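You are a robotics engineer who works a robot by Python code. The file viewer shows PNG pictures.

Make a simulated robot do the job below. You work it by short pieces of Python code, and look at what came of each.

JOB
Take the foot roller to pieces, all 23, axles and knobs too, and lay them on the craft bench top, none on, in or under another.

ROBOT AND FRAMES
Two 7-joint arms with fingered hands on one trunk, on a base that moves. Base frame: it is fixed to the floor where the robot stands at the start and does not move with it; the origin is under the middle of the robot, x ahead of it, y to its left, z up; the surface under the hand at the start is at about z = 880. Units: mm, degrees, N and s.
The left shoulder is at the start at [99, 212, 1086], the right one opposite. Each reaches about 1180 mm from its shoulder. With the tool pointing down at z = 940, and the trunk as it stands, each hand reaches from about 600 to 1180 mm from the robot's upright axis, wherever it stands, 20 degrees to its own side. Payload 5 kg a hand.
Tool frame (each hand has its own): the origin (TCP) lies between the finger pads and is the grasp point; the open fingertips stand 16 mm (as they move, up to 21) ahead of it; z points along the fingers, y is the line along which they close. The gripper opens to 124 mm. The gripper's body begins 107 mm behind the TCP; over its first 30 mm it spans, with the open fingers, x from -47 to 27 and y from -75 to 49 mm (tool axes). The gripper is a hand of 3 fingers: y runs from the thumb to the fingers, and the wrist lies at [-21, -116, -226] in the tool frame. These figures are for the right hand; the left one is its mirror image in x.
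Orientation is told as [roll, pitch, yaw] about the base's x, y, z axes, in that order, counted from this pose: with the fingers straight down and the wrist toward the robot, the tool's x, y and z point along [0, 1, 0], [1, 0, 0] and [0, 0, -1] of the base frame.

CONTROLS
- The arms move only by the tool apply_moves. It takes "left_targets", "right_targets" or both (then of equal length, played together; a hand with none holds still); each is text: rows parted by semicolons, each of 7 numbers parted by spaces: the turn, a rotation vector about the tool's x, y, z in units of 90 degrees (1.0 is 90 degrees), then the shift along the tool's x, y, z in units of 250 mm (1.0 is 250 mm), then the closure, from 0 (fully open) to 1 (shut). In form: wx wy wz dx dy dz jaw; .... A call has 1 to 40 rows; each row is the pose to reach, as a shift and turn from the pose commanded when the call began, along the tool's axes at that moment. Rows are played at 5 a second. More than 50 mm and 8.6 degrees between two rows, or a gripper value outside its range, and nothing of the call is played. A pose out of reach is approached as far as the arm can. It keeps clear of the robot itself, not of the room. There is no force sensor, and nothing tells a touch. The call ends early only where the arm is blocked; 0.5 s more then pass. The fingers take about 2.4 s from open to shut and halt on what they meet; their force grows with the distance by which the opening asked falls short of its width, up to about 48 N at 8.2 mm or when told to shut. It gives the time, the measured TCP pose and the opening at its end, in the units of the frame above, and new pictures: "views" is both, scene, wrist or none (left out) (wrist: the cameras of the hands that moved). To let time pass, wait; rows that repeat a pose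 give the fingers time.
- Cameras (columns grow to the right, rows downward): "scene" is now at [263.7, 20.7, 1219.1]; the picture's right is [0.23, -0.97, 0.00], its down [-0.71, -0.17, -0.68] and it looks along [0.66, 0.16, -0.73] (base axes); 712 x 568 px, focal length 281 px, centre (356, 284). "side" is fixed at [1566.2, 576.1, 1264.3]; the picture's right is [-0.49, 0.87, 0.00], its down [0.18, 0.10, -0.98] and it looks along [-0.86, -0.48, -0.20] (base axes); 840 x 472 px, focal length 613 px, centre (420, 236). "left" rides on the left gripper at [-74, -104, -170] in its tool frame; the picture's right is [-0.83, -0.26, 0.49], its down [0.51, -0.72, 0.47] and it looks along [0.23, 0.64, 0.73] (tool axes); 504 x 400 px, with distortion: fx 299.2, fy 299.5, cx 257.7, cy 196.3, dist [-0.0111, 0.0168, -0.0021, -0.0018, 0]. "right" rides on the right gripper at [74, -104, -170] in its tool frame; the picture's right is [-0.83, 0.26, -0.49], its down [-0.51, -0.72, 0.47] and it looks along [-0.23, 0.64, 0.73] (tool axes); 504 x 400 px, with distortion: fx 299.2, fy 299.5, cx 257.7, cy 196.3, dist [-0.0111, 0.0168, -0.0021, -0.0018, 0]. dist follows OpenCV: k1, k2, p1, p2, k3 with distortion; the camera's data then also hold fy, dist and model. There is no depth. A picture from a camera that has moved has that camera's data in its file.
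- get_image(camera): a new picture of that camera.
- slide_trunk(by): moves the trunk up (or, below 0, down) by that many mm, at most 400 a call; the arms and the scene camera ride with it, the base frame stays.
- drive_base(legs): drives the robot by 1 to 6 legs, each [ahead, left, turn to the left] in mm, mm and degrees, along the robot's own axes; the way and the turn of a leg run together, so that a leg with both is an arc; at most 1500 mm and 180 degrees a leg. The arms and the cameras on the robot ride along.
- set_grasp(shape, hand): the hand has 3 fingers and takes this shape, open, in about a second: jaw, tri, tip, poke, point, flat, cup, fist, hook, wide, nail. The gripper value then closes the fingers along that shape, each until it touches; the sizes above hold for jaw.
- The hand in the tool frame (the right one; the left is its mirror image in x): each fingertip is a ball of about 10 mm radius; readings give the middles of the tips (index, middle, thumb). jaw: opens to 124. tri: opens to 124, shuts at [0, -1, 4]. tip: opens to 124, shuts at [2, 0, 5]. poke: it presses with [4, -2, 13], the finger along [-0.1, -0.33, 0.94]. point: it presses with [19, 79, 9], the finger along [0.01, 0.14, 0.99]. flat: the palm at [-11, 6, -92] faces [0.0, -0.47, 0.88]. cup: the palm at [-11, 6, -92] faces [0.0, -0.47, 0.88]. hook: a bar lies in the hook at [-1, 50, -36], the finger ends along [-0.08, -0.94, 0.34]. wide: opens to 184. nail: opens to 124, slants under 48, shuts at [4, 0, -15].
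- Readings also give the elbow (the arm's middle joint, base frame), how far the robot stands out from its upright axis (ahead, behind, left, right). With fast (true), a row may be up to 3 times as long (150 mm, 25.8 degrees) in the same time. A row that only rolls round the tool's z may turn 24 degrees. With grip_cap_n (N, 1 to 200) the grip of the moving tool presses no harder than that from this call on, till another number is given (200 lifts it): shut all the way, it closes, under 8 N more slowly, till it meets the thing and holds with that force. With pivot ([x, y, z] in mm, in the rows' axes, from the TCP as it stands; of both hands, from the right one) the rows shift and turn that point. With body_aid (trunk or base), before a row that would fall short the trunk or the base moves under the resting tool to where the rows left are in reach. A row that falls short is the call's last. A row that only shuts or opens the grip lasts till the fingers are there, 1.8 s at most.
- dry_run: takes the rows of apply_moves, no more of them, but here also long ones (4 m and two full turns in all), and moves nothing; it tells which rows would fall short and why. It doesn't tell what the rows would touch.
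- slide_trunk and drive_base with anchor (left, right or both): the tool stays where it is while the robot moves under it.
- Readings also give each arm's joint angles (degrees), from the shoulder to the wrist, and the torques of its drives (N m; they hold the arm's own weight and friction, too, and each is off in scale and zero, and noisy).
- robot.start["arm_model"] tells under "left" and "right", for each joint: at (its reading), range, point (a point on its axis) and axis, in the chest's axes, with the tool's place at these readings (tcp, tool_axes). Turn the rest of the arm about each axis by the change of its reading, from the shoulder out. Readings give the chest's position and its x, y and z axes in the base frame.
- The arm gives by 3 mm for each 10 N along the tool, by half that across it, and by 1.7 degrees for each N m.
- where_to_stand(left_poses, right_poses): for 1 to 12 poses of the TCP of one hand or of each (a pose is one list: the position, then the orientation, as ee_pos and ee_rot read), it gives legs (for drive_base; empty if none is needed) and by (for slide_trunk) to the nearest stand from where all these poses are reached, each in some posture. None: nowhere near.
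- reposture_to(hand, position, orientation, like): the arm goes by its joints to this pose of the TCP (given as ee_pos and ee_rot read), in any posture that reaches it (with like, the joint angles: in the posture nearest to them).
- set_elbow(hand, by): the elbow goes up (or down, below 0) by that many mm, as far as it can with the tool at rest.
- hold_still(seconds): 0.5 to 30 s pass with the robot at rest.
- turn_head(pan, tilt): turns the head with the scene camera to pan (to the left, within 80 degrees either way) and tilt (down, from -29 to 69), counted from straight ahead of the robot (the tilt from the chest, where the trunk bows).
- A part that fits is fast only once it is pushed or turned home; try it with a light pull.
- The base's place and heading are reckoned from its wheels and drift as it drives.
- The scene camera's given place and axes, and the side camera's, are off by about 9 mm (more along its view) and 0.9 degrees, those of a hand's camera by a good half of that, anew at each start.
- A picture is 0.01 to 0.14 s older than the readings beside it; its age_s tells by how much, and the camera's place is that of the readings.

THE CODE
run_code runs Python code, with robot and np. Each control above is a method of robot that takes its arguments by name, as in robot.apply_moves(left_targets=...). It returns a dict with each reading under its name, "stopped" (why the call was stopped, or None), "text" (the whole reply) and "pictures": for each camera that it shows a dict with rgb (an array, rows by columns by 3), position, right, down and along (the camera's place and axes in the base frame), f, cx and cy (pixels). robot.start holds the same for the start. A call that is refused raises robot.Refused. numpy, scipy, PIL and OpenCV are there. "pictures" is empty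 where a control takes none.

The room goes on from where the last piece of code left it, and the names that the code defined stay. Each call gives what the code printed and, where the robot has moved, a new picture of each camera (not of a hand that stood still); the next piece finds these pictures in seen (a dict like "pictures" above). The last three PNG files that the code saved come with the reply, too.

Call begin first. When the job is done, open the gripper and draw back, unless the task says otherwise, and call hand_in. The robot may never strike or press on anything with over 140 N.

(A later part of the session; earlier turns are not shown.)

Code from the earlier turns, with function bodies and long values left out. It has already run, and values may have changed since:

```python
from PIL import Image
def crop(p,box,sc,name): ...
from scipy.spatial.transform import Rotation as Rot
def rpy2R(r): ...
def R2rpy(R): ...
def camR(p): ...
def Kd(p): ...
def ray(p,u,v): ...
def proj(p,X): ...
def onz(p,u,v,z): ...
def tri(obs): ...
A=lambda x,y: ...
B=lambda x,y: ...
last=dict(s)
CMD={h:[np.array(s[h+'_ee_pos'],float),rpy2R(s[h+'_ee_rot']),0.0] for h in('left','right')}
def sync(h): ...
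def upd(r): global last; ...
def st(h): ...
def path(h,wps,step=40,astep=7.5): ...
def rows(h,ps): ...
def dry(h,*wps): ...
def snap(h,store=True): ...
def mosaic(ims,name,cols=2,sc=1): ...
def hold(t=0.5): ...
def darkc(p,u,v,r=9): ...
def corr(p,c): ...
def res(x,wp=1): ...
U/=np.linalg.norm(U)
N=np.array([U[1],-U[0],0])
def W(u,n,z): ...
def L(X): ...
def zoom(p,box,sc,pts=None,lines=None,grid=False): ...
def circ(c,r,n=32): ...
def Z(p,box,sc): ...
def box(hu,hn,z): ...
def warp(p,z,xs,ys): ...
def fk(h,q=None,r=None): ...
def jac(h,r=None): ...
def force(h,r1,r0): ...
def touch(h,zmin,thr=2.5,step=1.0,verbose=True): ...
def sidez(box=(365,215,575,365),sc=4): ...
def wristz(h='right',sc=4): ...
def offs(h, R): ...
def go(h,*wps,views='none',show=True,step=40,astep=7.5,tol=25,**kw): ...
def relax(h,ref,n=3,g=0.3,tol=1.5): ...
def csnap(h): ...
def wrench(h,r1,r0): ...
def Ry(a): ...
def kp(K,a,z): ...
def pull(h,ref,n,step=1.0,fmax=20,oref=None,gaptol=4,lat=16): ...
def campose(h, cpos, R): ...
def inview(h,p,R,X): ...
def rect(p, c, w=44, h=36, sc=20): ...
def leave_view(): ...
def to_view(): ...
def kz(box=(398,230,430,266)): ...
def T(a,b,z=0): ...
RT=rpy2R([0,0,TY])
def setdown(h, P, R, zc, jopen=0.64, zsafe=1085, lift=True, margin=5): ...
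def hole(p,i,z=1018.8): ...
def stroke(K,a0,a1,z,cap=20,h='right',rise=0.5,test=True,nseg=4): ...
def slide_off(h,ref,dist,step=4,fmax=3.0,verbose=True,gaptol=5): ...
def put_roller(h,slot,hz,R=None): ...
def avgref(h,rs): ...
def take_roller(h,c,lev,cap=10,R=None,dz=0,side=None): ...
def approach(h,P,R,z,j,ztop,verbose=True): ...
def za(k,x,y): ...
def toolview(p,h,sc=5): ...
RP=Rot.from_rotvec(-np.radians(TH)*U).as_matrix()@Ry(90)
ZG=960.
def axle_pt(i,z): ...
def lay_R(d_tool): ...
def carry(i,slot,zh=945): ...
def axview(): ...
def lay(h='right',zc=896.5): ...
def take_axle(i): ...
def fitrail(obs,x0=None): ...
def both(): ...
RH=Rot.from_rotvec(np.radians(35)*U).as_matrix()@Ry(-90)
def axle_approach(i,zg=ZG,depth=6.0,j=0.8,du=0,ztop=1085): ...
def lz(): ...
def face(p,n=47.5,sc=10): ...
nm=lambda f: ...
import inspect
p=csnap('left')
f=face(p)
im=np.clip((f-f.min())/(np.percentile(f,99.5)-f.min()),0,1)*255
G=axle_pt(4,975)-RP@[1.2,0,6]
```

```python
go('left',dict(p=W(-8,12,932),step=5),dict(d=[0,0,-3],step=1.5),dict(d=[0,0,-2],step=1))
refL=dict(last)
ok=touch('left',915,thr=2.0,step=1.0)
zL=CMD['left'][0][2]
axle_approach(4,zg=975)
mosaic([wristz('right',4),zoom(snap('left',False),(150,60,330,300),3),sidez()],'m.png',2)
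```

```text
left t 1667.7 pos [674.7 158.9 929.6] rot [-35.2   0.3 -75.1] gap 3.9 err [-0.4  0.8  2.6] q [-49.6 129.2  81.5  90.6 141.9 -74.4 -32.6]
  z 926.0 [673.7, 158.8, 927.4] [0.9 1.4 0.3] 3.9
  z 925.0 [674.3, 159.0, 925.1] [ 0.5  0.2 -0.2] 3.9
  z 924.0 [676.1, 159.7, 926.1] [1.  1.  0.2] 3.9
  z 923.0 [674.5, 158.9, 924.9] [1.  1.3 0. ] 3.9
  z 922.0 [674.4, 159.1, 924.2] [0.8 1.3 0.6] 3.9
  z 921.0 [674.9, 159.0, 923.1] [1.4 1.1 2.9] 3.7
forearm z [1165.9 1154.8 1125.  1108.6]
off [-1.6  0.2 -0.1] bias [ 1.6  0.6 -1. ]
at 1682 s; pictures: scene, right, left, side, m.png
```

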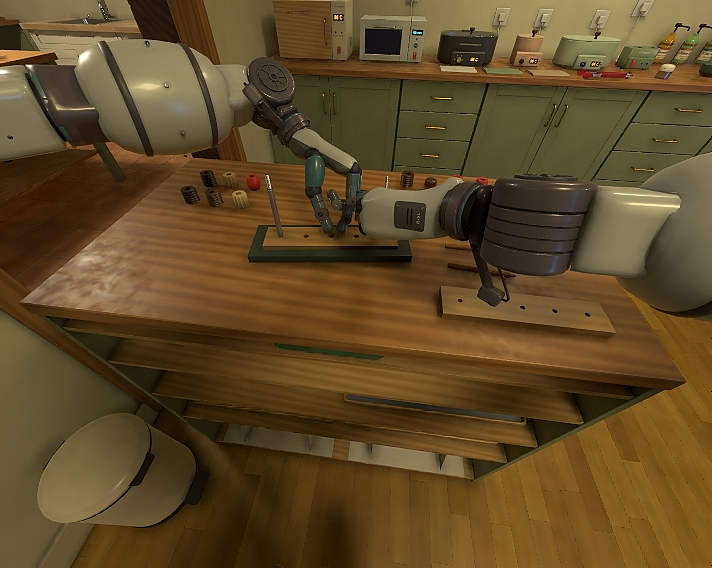

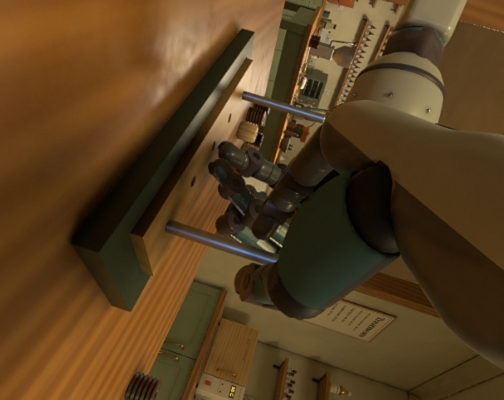

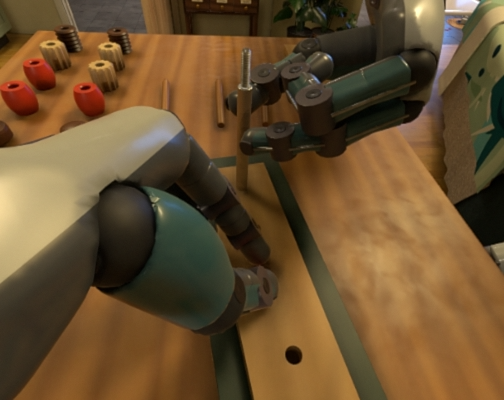

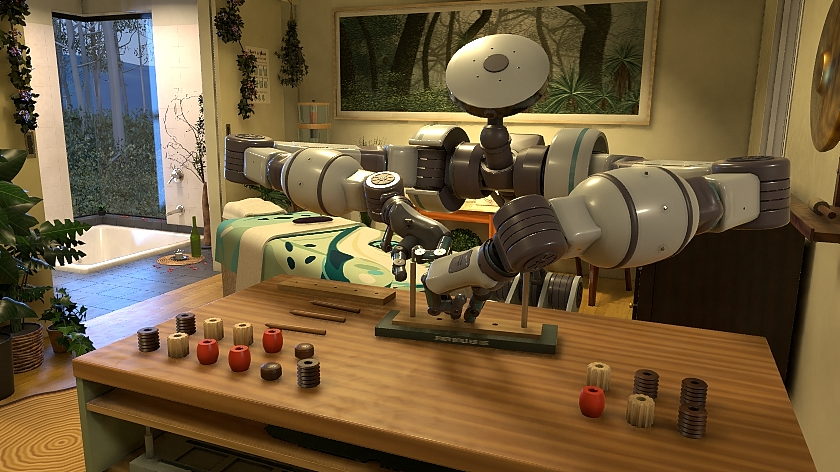

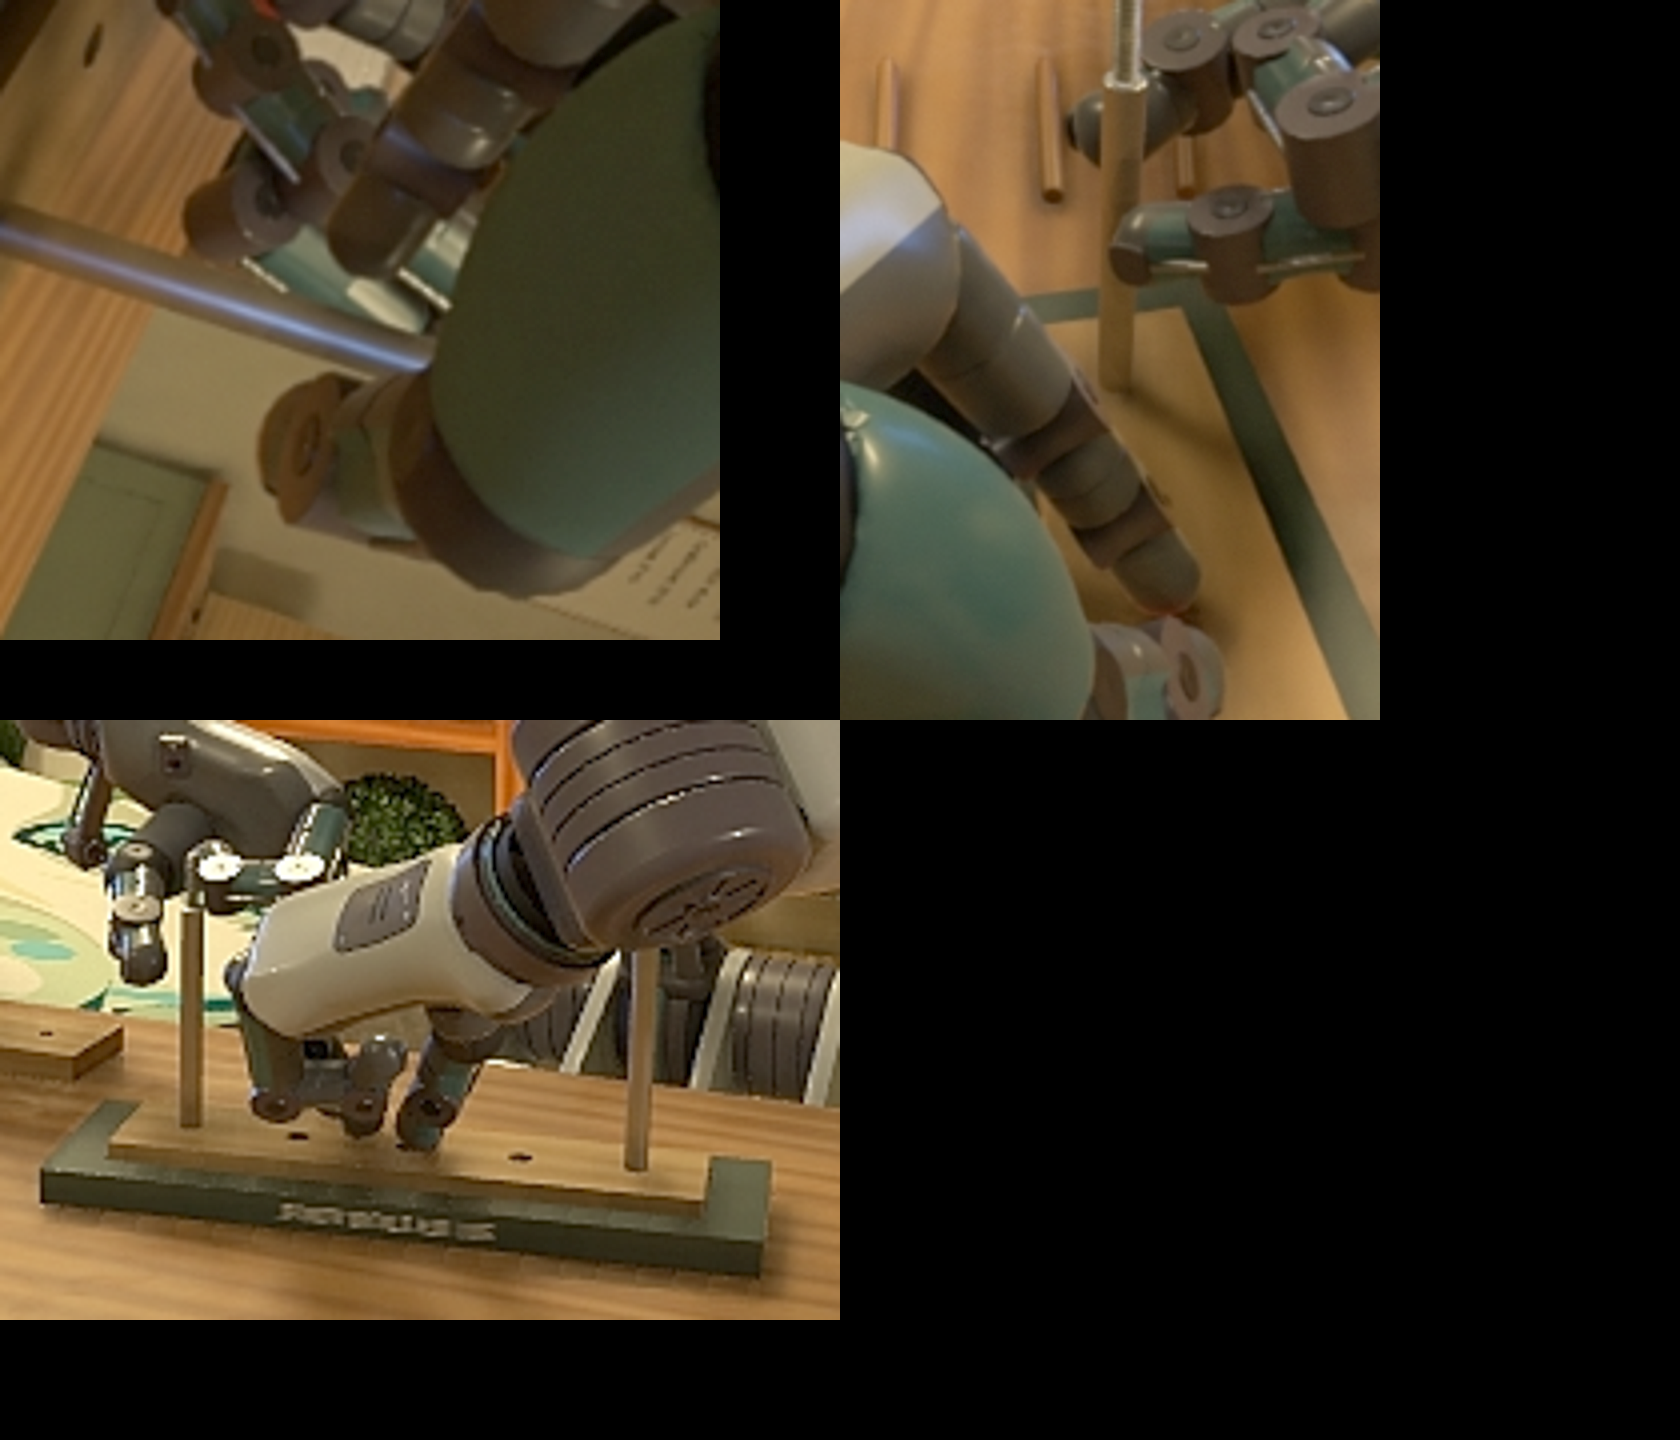

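```python
for i in range(5):
    r=go('left',dict(d=[0,0,-1]),show=False); F=force('left',r,refL); print(CMD['left'][0][2],r['left_ee_pos'],F,r['left_finger_gap'])
    if F[2]>15: break
go('right',dict(j=0.9),dict(j=1.0),dict(n=6),grip_cap_n=16); print(last['right_fingertips'])
refR=dict(last)
a=wristz('right',3); s0=snap('side',False); l0=snap('left',False)
pull('right',refR,10,step=1.0,fmax=11,oref=refL,gaptol=3)
s1=snap('side',False); l1=snap('left',False)
mosaic([zoom(s0,(365,235,475,345),6),zoom(s1,(365,235,475,345),6),zoom(l0,(190,30,320,220),4),zoom(l1,(190,30,320,220),4)],'m.png',2)
```

```text
920.0 [675.6, 158.2, 922.5] [1.  0.2 4.6] 5.2
919.0 [675.5, 160.5, 921.5] [1.4 0.6 7.4] 4.9
918.0 [675.9, 160.6, 921.1] [ 0.7  1.6 10. ] 4.9
917.0 [675.9, 160.6, 921.4] [ 2.7  2.2 12. ] 3.5
916.0 [676.0, 160.4, 921.1] [ 0.8  1.3 11.7] 4.9
right t 1687.4 pos [677.9  67.8 979.1] rot [-68.   -0.2 104.8] gap 2.5 err [-3.5 -2.   1.8] q [131.6  45.9 -99.7 132.8  21.  -33.5  -0.6]
[[3.4, 9.7, 4.7], [-12.7, -3.0, -64.6], [0.3, -13.0, 3.3]]
978.3 [677.0, 68.3, 981.5] [-2.8 -2.6  0.3] 1.2 | 921.9 [ 1.3  2.8 14.7]
979.3 [677.4, 68.4, 982.0] [-4.1 -3.7  0.4] 0.2 | 921.8 [ 1.6  2.6 14.5]
980.3 [677.7, 68.5, 981.6] [-3.8 -3.6 -0.4] 0.1 | 921.8 [ 0.9  3.4 14.7]
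981.3 [677.0, 68.7, 982.3] [-1.6 -2.2 -1. ] 0.1 | 921.8 [ 0.1  2.1 14. ]
982.3 [676.7, 69.0, 983.3] [-2.3 -3.3 -1.1] 0.0 | 921.8 [ 1.2  3.2 14.7]
983.3 [676.8, 69.2, 983.6] [-2.2 -2.6 -1.1] 0.0 | 921.7 [ 0.9  2.8 13.9]
984.3 [677.1, 69.1, 984.0] [-1.8 -1.4 -1.3] 0.0 | 921.8 [ 1.   2.6 14.2]
985.3 [678.6, 68.7, 986.0] [-3.2 -3.6 -0.2] 0.0 | 921.8 [ 0.4  2.8 14.1]
986.3 [678.4, 69.1, 986.9] [-3.3 -4.3  0. ] 0.0 | 921.9 [ 0.8  3.2 14.6]
987.3 [678.3, 68.9, 987.0] [-1.8 -2.6 -1.1] 0.0 | 921.9 [ 0.6  2.5 14.4]
at 1693 s; pictures: scene, right, side, m.png
```

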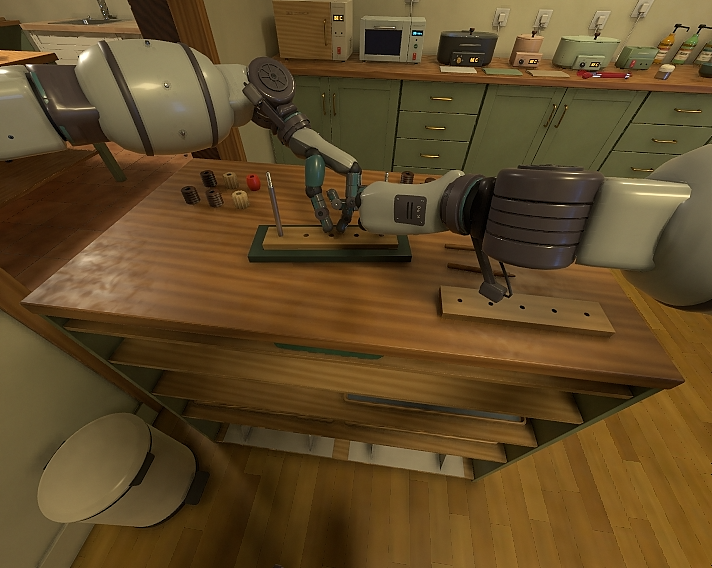

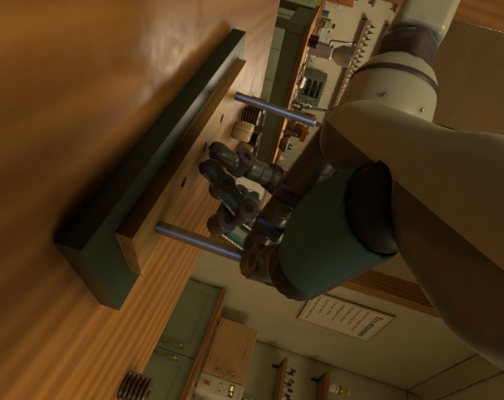

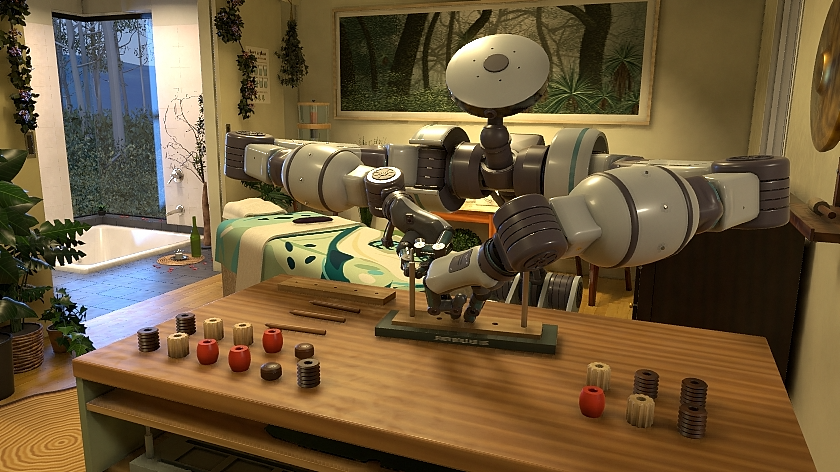

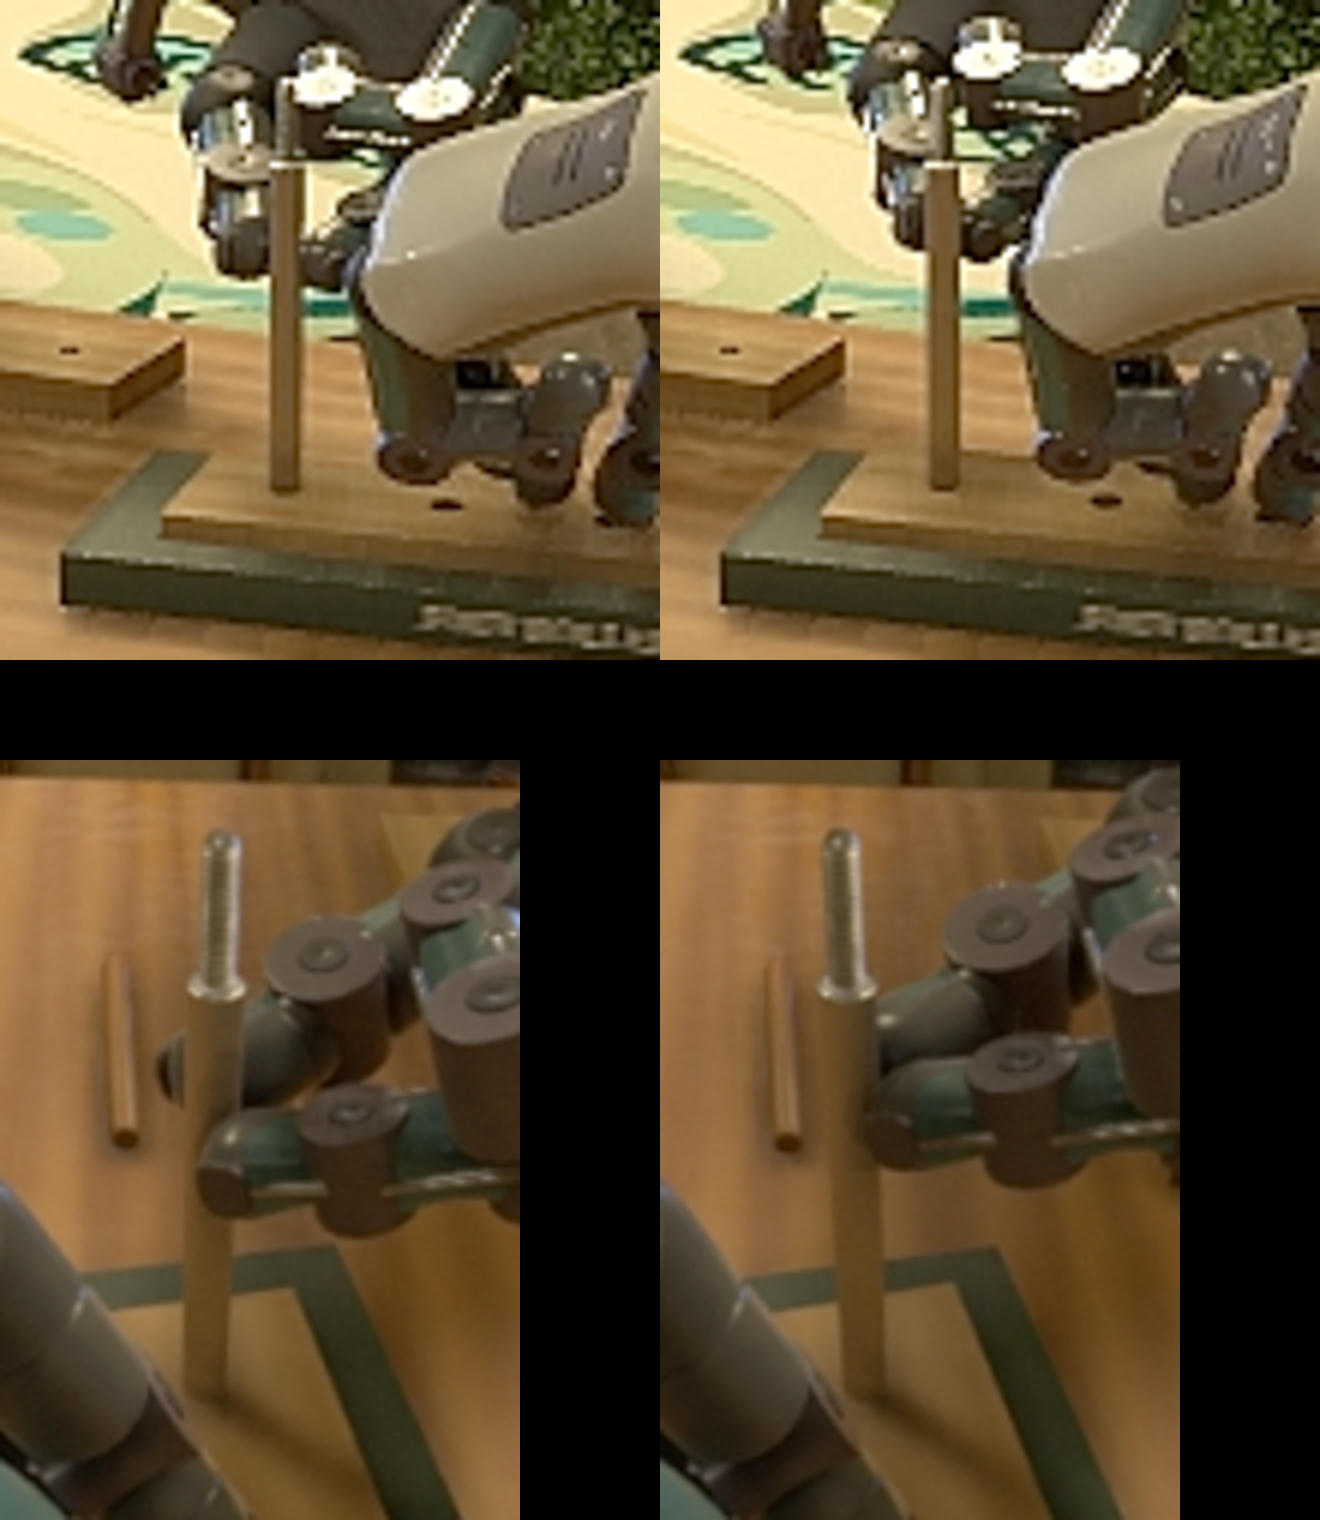

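```python
go('right',dict(d=-6*N,step=2),dict(j=0.82),dict(n=2))
s0=snap('side',False); l0=snap('left',False)
G=axle_pt(4,975)-RP@[1.2,0,-3]
e=np.array(last['right_ee_pos'])-CMD['right'][0]; print(e)
go('right',dict(p=G-6*N+[1,0.6,-1],step=4),dict(p=G+[1,0.6,-1],step=2)); print(L(last['right_ee_pos'])-L(G))
l1=snap('left',False)
mosaic([zoom(s0,(365,235,475,345),6),wristz('right',4),zoom(l0,(190,30,320,220),4),zoom(l1,(190,30,320,220),4)],'m.png',2)
```

```text
right t 1694.7 pos [673.   66.7 988.8] rot [-68.   -0.2 104.8] gap 21.8 err [-2.6 -1.5  1.5] q [132.7  46.2 -99.4 133.7  22.5 -34.1  -0.8]
[-2.6 -1.5  1.5]
right t 1696.6 pos [686.4  71.8 975.3] rot [-68.   -0.2 104.8] gap 21.8 err [-2.5 -0.1  1.3] q [130.8  45.3 -99.4 131.6  21.  -33.1  -1.2]
[ 0.9 -1.3  0.3]
at 1697 s; pictures: scene, right, side, m.png
```

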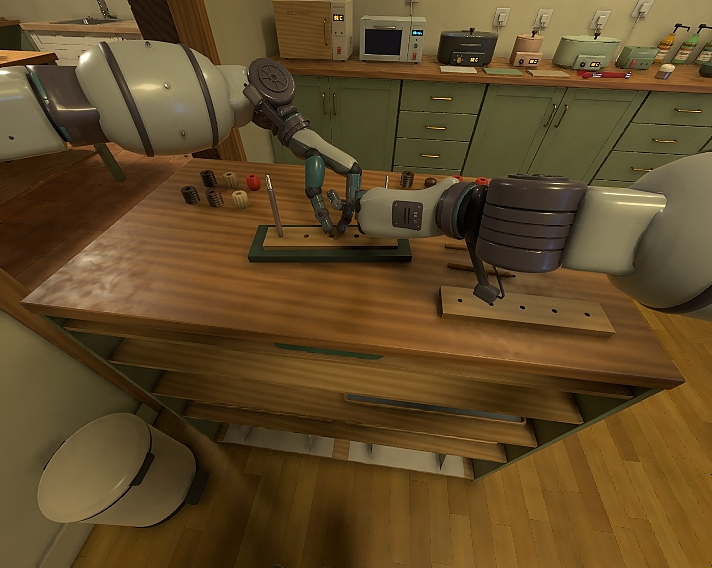

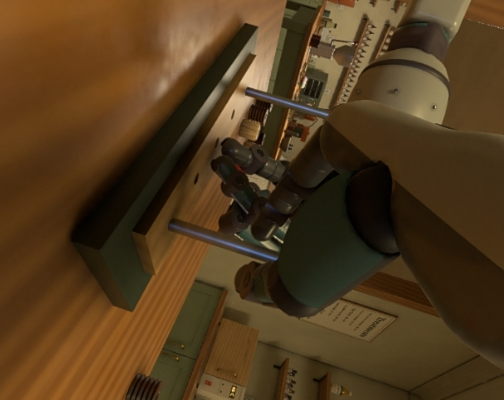

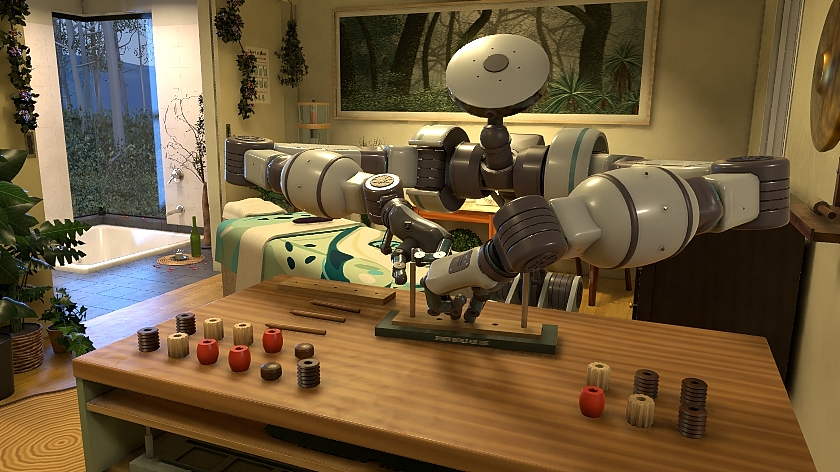

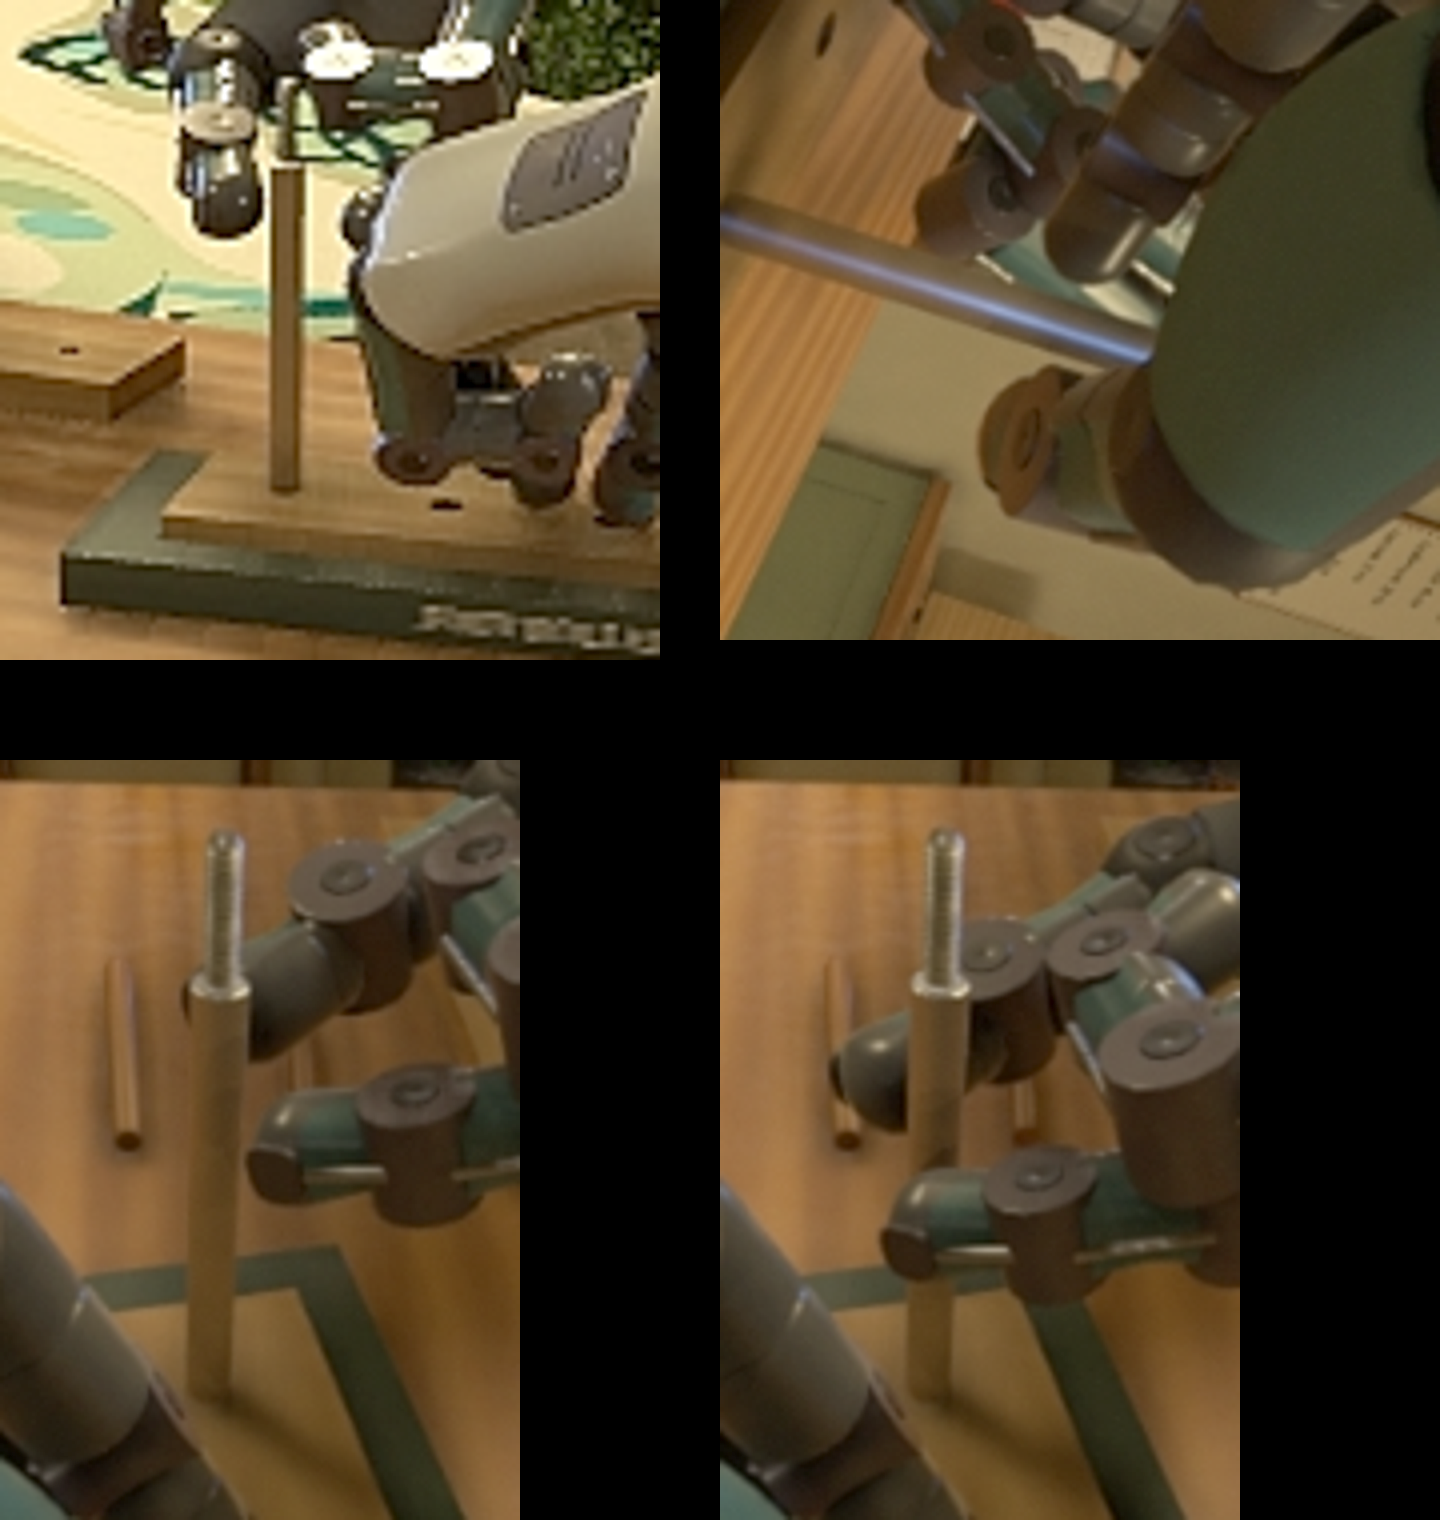

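```python
go('right',dict(d=[1.0,0.2,0]),show=False); r00=dict(last)
go('right',dict(j=0.9),dict(j=1.0),dict(n=6),grip_cap_n=16); print(last['right_fingertips'],force('right',last,r00))
refR=dict(last)
s0=snap('side',False); l0=snap('left',False)
if last['right_finger_gap']>4.5: pull('right',refR,10,step=1.0,fmax=11,oref=refL,gaptol=2)
s1=snap('side',False); l1=snap('left',False)
mosaic([zoom(s0,(365,235,475,345),6),zoom(s1,(365,235,475,345),6),zoom(l0,(190,30,320,220),4),zoom(l1,(190,30,320,220),4)],'m.png',2)
```

```text
right t 1700.2 pos [688.2  71.2 974.8] rot [-68.   -0.2 104.8] gap 8.8 err [-1.7 -0.9  0.8] q [130.8  45.4 -99.4 131.4  21.1 -32.8  -1.3]
[[3.0, 10.3, 4.4], [-12.7, -2.6, -71.2], [0.3, -12.5, 3.2]] [ 3.3 -0.4 -0.8]
975.0 [688.3, 71.4, 975.3] [-2.1 -2.1 -1.9] 8.8 | 922.6 [ 0.3  2.1 13. ]
976.0 [688.3, 71.4, 975.2] [-0.7 -1.1 -1.9] 8.8 | 922.6 [-0.1  1.9 13.5]
977.0 [689.1, 70.9, 976.7] [-0.9 -0.6 -5.4] 9.1 | 922.5 [ 0.8  1.6 13. ]
978.0 [689.3, 70.8, 977.8] [ 0.4 -0.9 -5.8] 9.2 | 922.4 [-0.6  1.4 13.2]
979.0 [689.4, 71.0, 980.3] [ 1.6 -0.6 -4.6] 9.1 | 922.4 [-1.5  1.3 13. ]
980.0 [690.6, 71.4, 980.3] [ 4.2  1.5 -3.3] 8.9 | 921.3 [-1.   1.2 14.2]
981.0 [689.4, 71.3, 981.6] [ 4.6  1.8 -4.4] 8.9 | 921.6 [-1.4  1.2 14.7]
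982.0 [691.1, 71.0, 981.4] [ 2.5  0.5 -3.7] 8.9 | 921.6 [-1.4  0.8 14.6]
983.0 [689.9, 71.8, 983.0] [ 4.3  1.4 -4.2] 8.5 | 924.1 [-1.6  0.8 16.7]
984.0 [690.6, 69.8, 984.3] [ 3.5  0.3 -4.3] 8.4 | 924.0 [-1.8  1.1 17. ]
at 1706 s; pictures: scene, right, side, m.png
```

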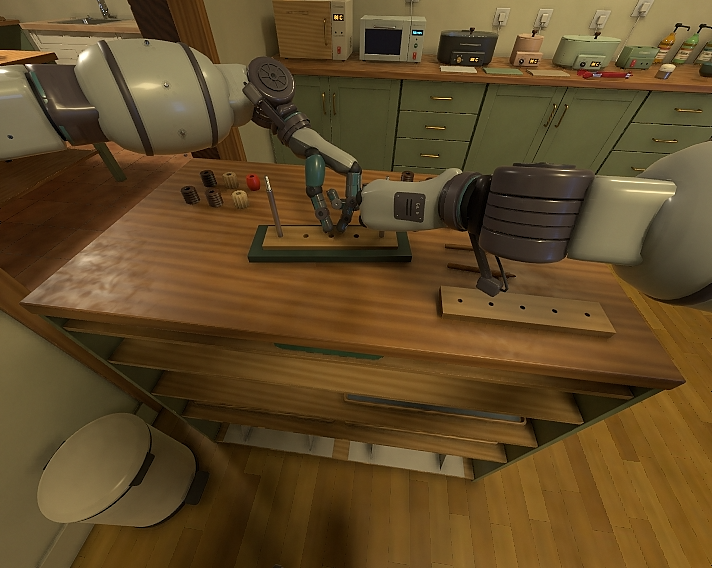

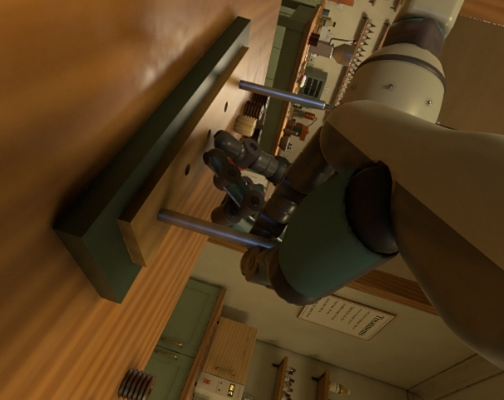

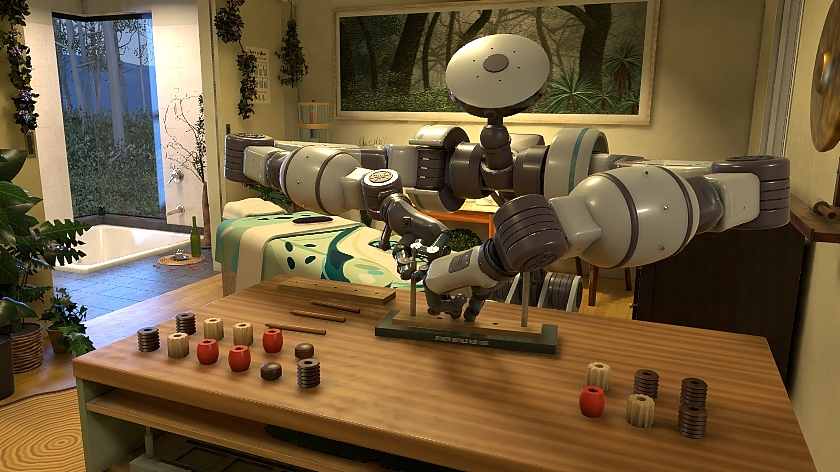

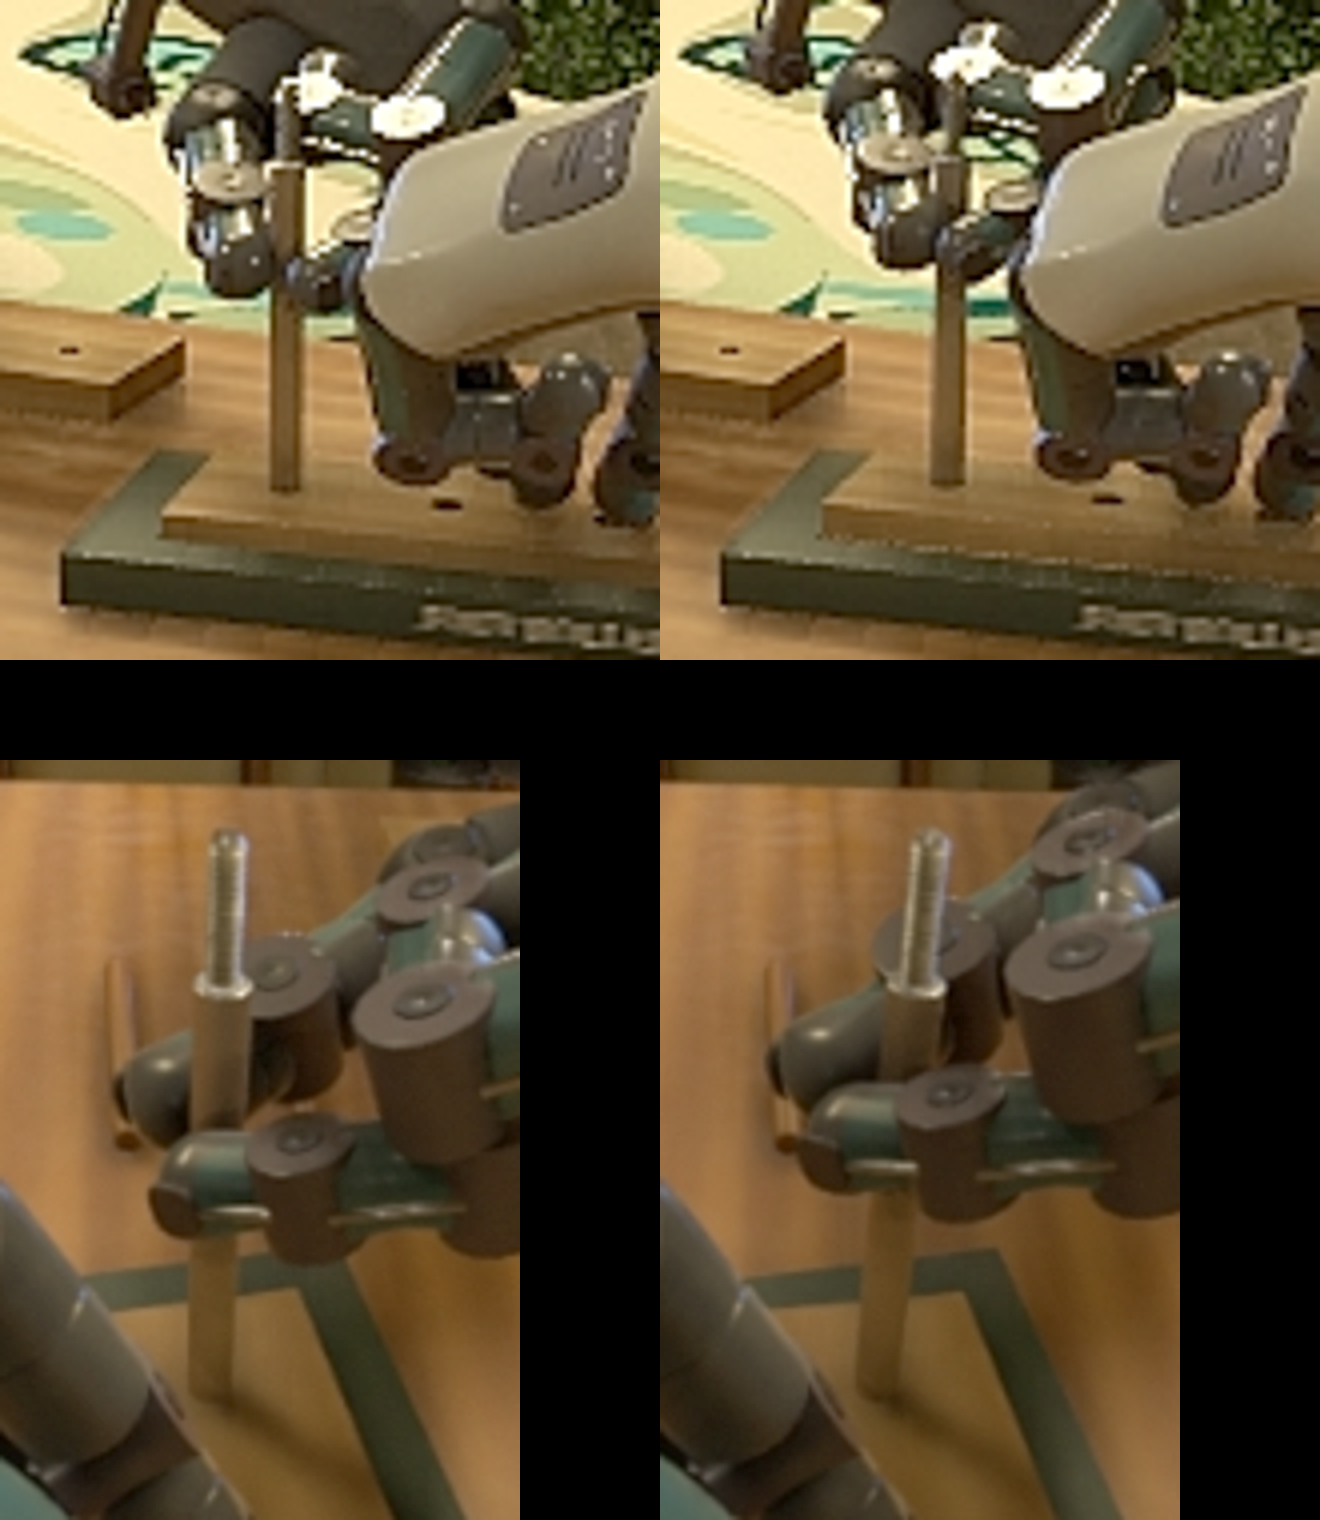

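```python
go('right',dict(d=3*N,step=1.5),dict(j=0.93),dict(j=0.78,n=5,jramp=True),dict(n=3),show=False)
go('right',dict(d=-45*N,step=8),dict(d=[0,0,105],step=25))
go('left',dict(d=[0,0,8],step=2),dict(p=W(-8,25,1000),step=15),dict(p=W(-8,60,1085),step=25))
s=snap('side',False)
Image.fromarray(zoom(s,(365,235,575,365),5)).save('s.png')
dry('left',dict(p=T(280,860,1100),R=RT))
```

```text
right t 1711.8 pos [ 648.3   58.8 1089.4] rot [-68.   -0.2 104.8] gap 26.9 err [-1.  -2.5  0.4] q [146.1  47.8 -98.5 136.1  38.6 -34.2  -3.6]
left t 1715.1 pos [ 720.   172.1 1084.9] rot [-34.9  -0.1 -75. ] gap 4.2 err [-1.5  1.7 -0.1] q [-38.8 134.6  83.4  78.  148.1 -86.9 -28.8]
every row is in reach
left fingertips at the last pose, as now bent (base frame): [[719.0, 521.0, 1097.0], [700.0, 535.0, 1159.0], [694.0, 521.0, 1098.0]]
at 1715 s; pictures: scene, right, left, side, s.png
```

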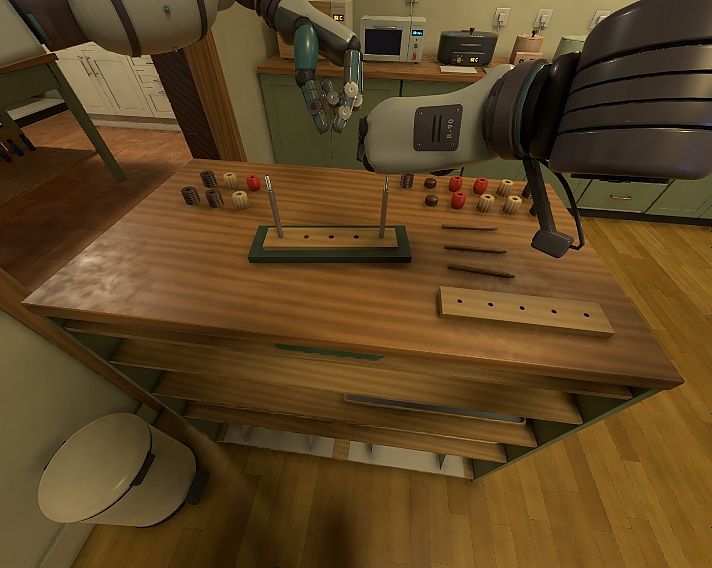

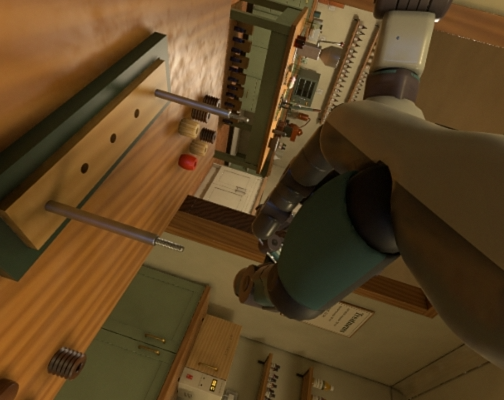

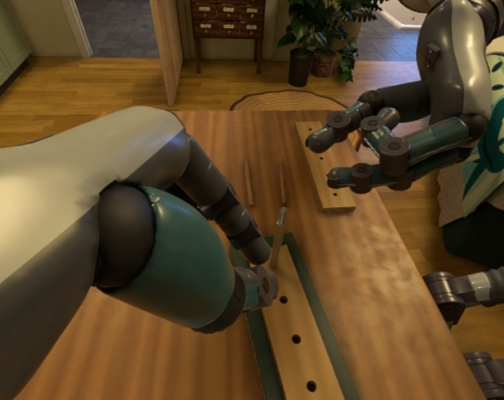

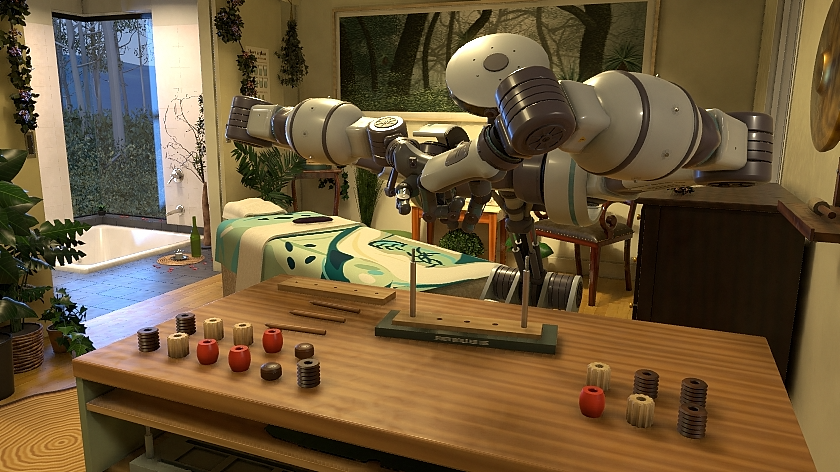

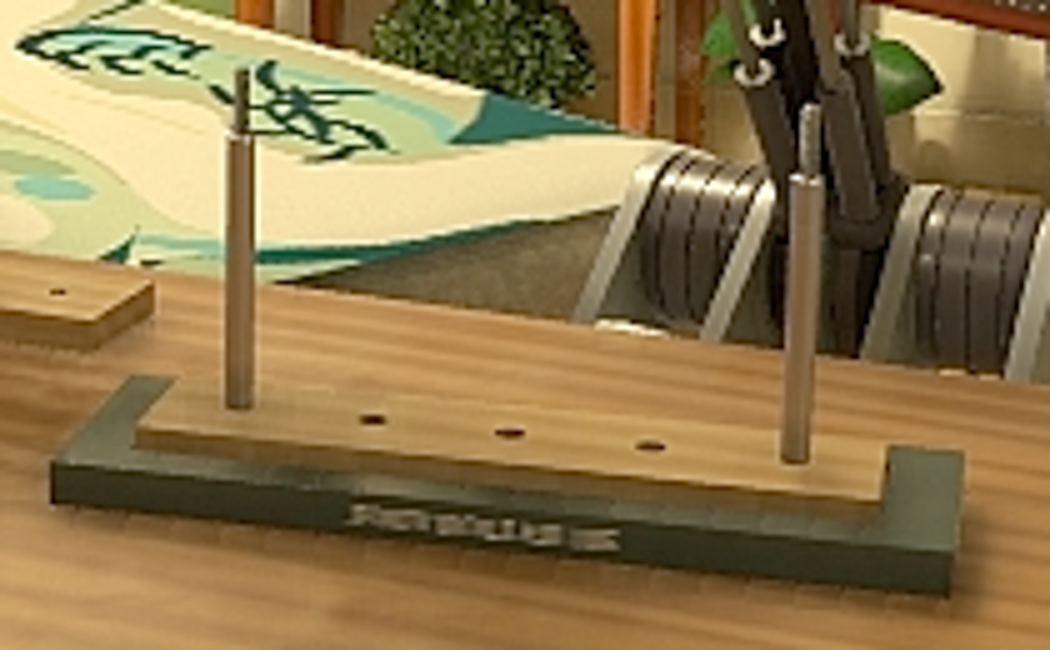

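```python
go('left',dict(p=T(280,860,1100),R=RT,astep=6))
dry('right',dict(p=W(0,0,1100),R=Ry(0)),dict(p=W(0,0,915)))
go('right',dict(d=[0,0,20]),dict(p=W(0,0,1110),R=Ry(0),astep=6))
upd(robot.set_grasp(shape='jaw',hand='right')); CMD['right'][2]=0
go('right',dict(j=0.42),dict(n=2)); print(last['right_fingertips']); print(fk('right')[2])
```

```text
left t 1718.6 pos [ 703.7  521.4 1102.3] rot [-0.3 -0.1  5.9] gap 4.2 err [-2.9 -0.3  2.3] q [-14.5 100.7  71.9 103.3  84.  -76.7  29.8]
every row is in reach
right fingertips at the last pose, as now bent (base frame): [[680.0, 169.0, 911.0], [658.0, 149.0, 973.0], [635.0, 156.0, 912.0]]
right t 1723.3 pos [ 660.2  161.4 1110.7] rot [-0.1  0.  15. ] gap 26.9 err [-1.2 -1.4  0.7] q [144.7  18.  -82.2 106.8  76.1 -88.   74.9]
right t 1726.0 pos [ 660.4  161.4 1110.6] rot [-0.1  0.  15. ] gap 70.9 err [-1.  -1.4  0.6] q [144.7  18.  -82.2 106.8  76.1 -88.   74.9]
[[7.9, 46.3, 5.0], [-16.0, 45.7, 4.7], [-0.3, -45.6, 2.2]]
[[  95.1 -128.5 1104.9]
 [  95.1 -212.2 1104.9]
 [ 223.8 -256.6 1150.4]
 [ 532.7 -326.2 1265. ]
 [ 562.4 -187.  1296.5]
 [ 554.5  110.7 1335.2]
 [ 586.5  119.2 1291.3]]
at 1726 s; pictures: scene, right, left, side
```

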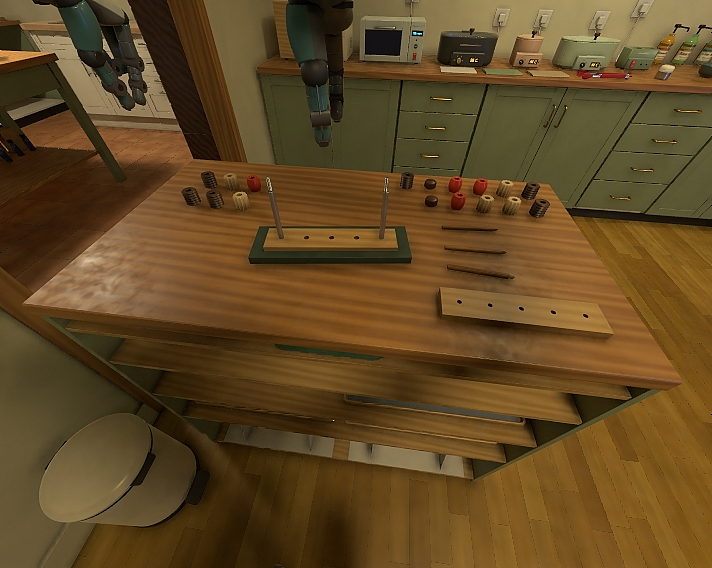

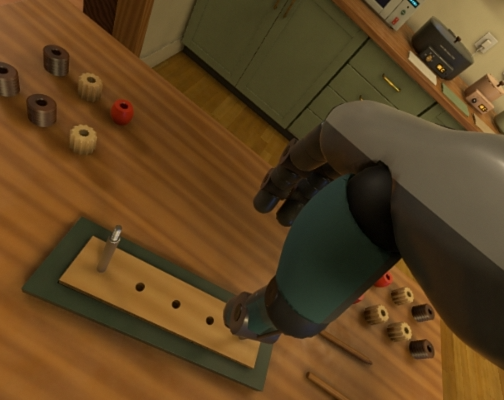

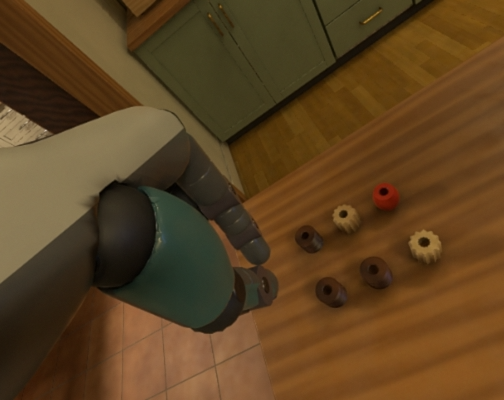

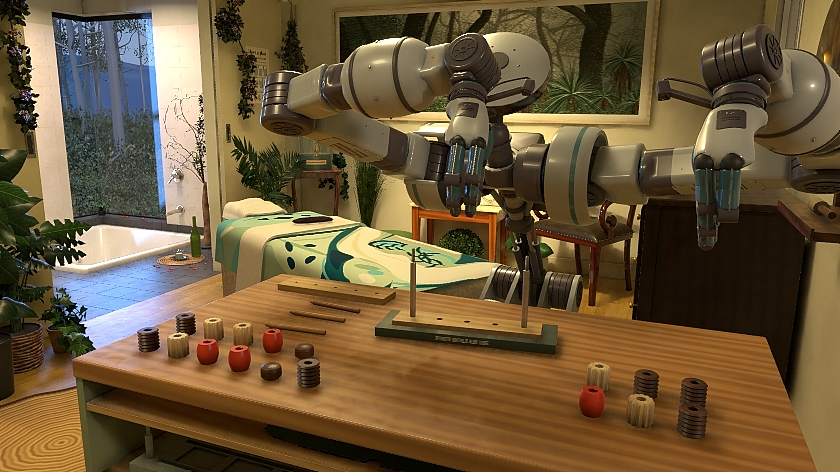

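```python
RG=Ry(0)@Rot.from_rotvec([np.radians(-2.0),0,0]).as_matrix()
ft=np.array(last['right_fingertips']); print((RG@ft.T).T)
PG=W(1.5,-0.85,0)
b=approach('right',PG,RG,921,0.42,1000)
ok=touch('right',910,thr=1.8,step=1.0)
print(L(last['right_ee_pos']))
mosaic([zoom(snap('right',False),(60,100,420,400),3),sidez()],'m.png',2)
```

```text
[[ 42.9  19.5  -3.4]
 [ 48.4  -3.8  -3.1]
 [-43.9 -11.9  -3.8]]
off by [-0.   1.2  0.2] bias [ 2.4  1.  -1.2] F [-0.2 -0.2  0.7]
  z 918.8 [659.2, 164.7, 920.6] [-0.5 -0.3  0.2] 71.6
  z 917.8 [660.4, 164.1, 920.0] [-0.4 -0.1  0.2] 71.6
  z 916.8 [660.4, 164.5, 919.1] [ 0.4  0.  -0.8] 71.6
  z 915.8 [659.9, 164.2, 918.0] [-0.1 -0.2 -0.3] 71.6
  z 914.8 [660.2, 162.7, 916.5] [-0.1 -0.1 -0.1] 71.6
  z 913.8 [660.6, 163.8, 915.4] [ 0.1 -0.1 -0.5] 71.6
  z 912.8 [662.0, 162.9, 913.6] [ 0.1 -0.1  0.5] 71.6
  z 911.8 [660.8, 163.4, 912.8] [ 0.1  0.2 -0.1] 71.6
  z 910.8 [660.8, 163.4, 912.4] [0.4 0.2 1.4] 71.6
[  0.7  -0.4 912.4]
at 1742 s; pictures: scene, right, side
```

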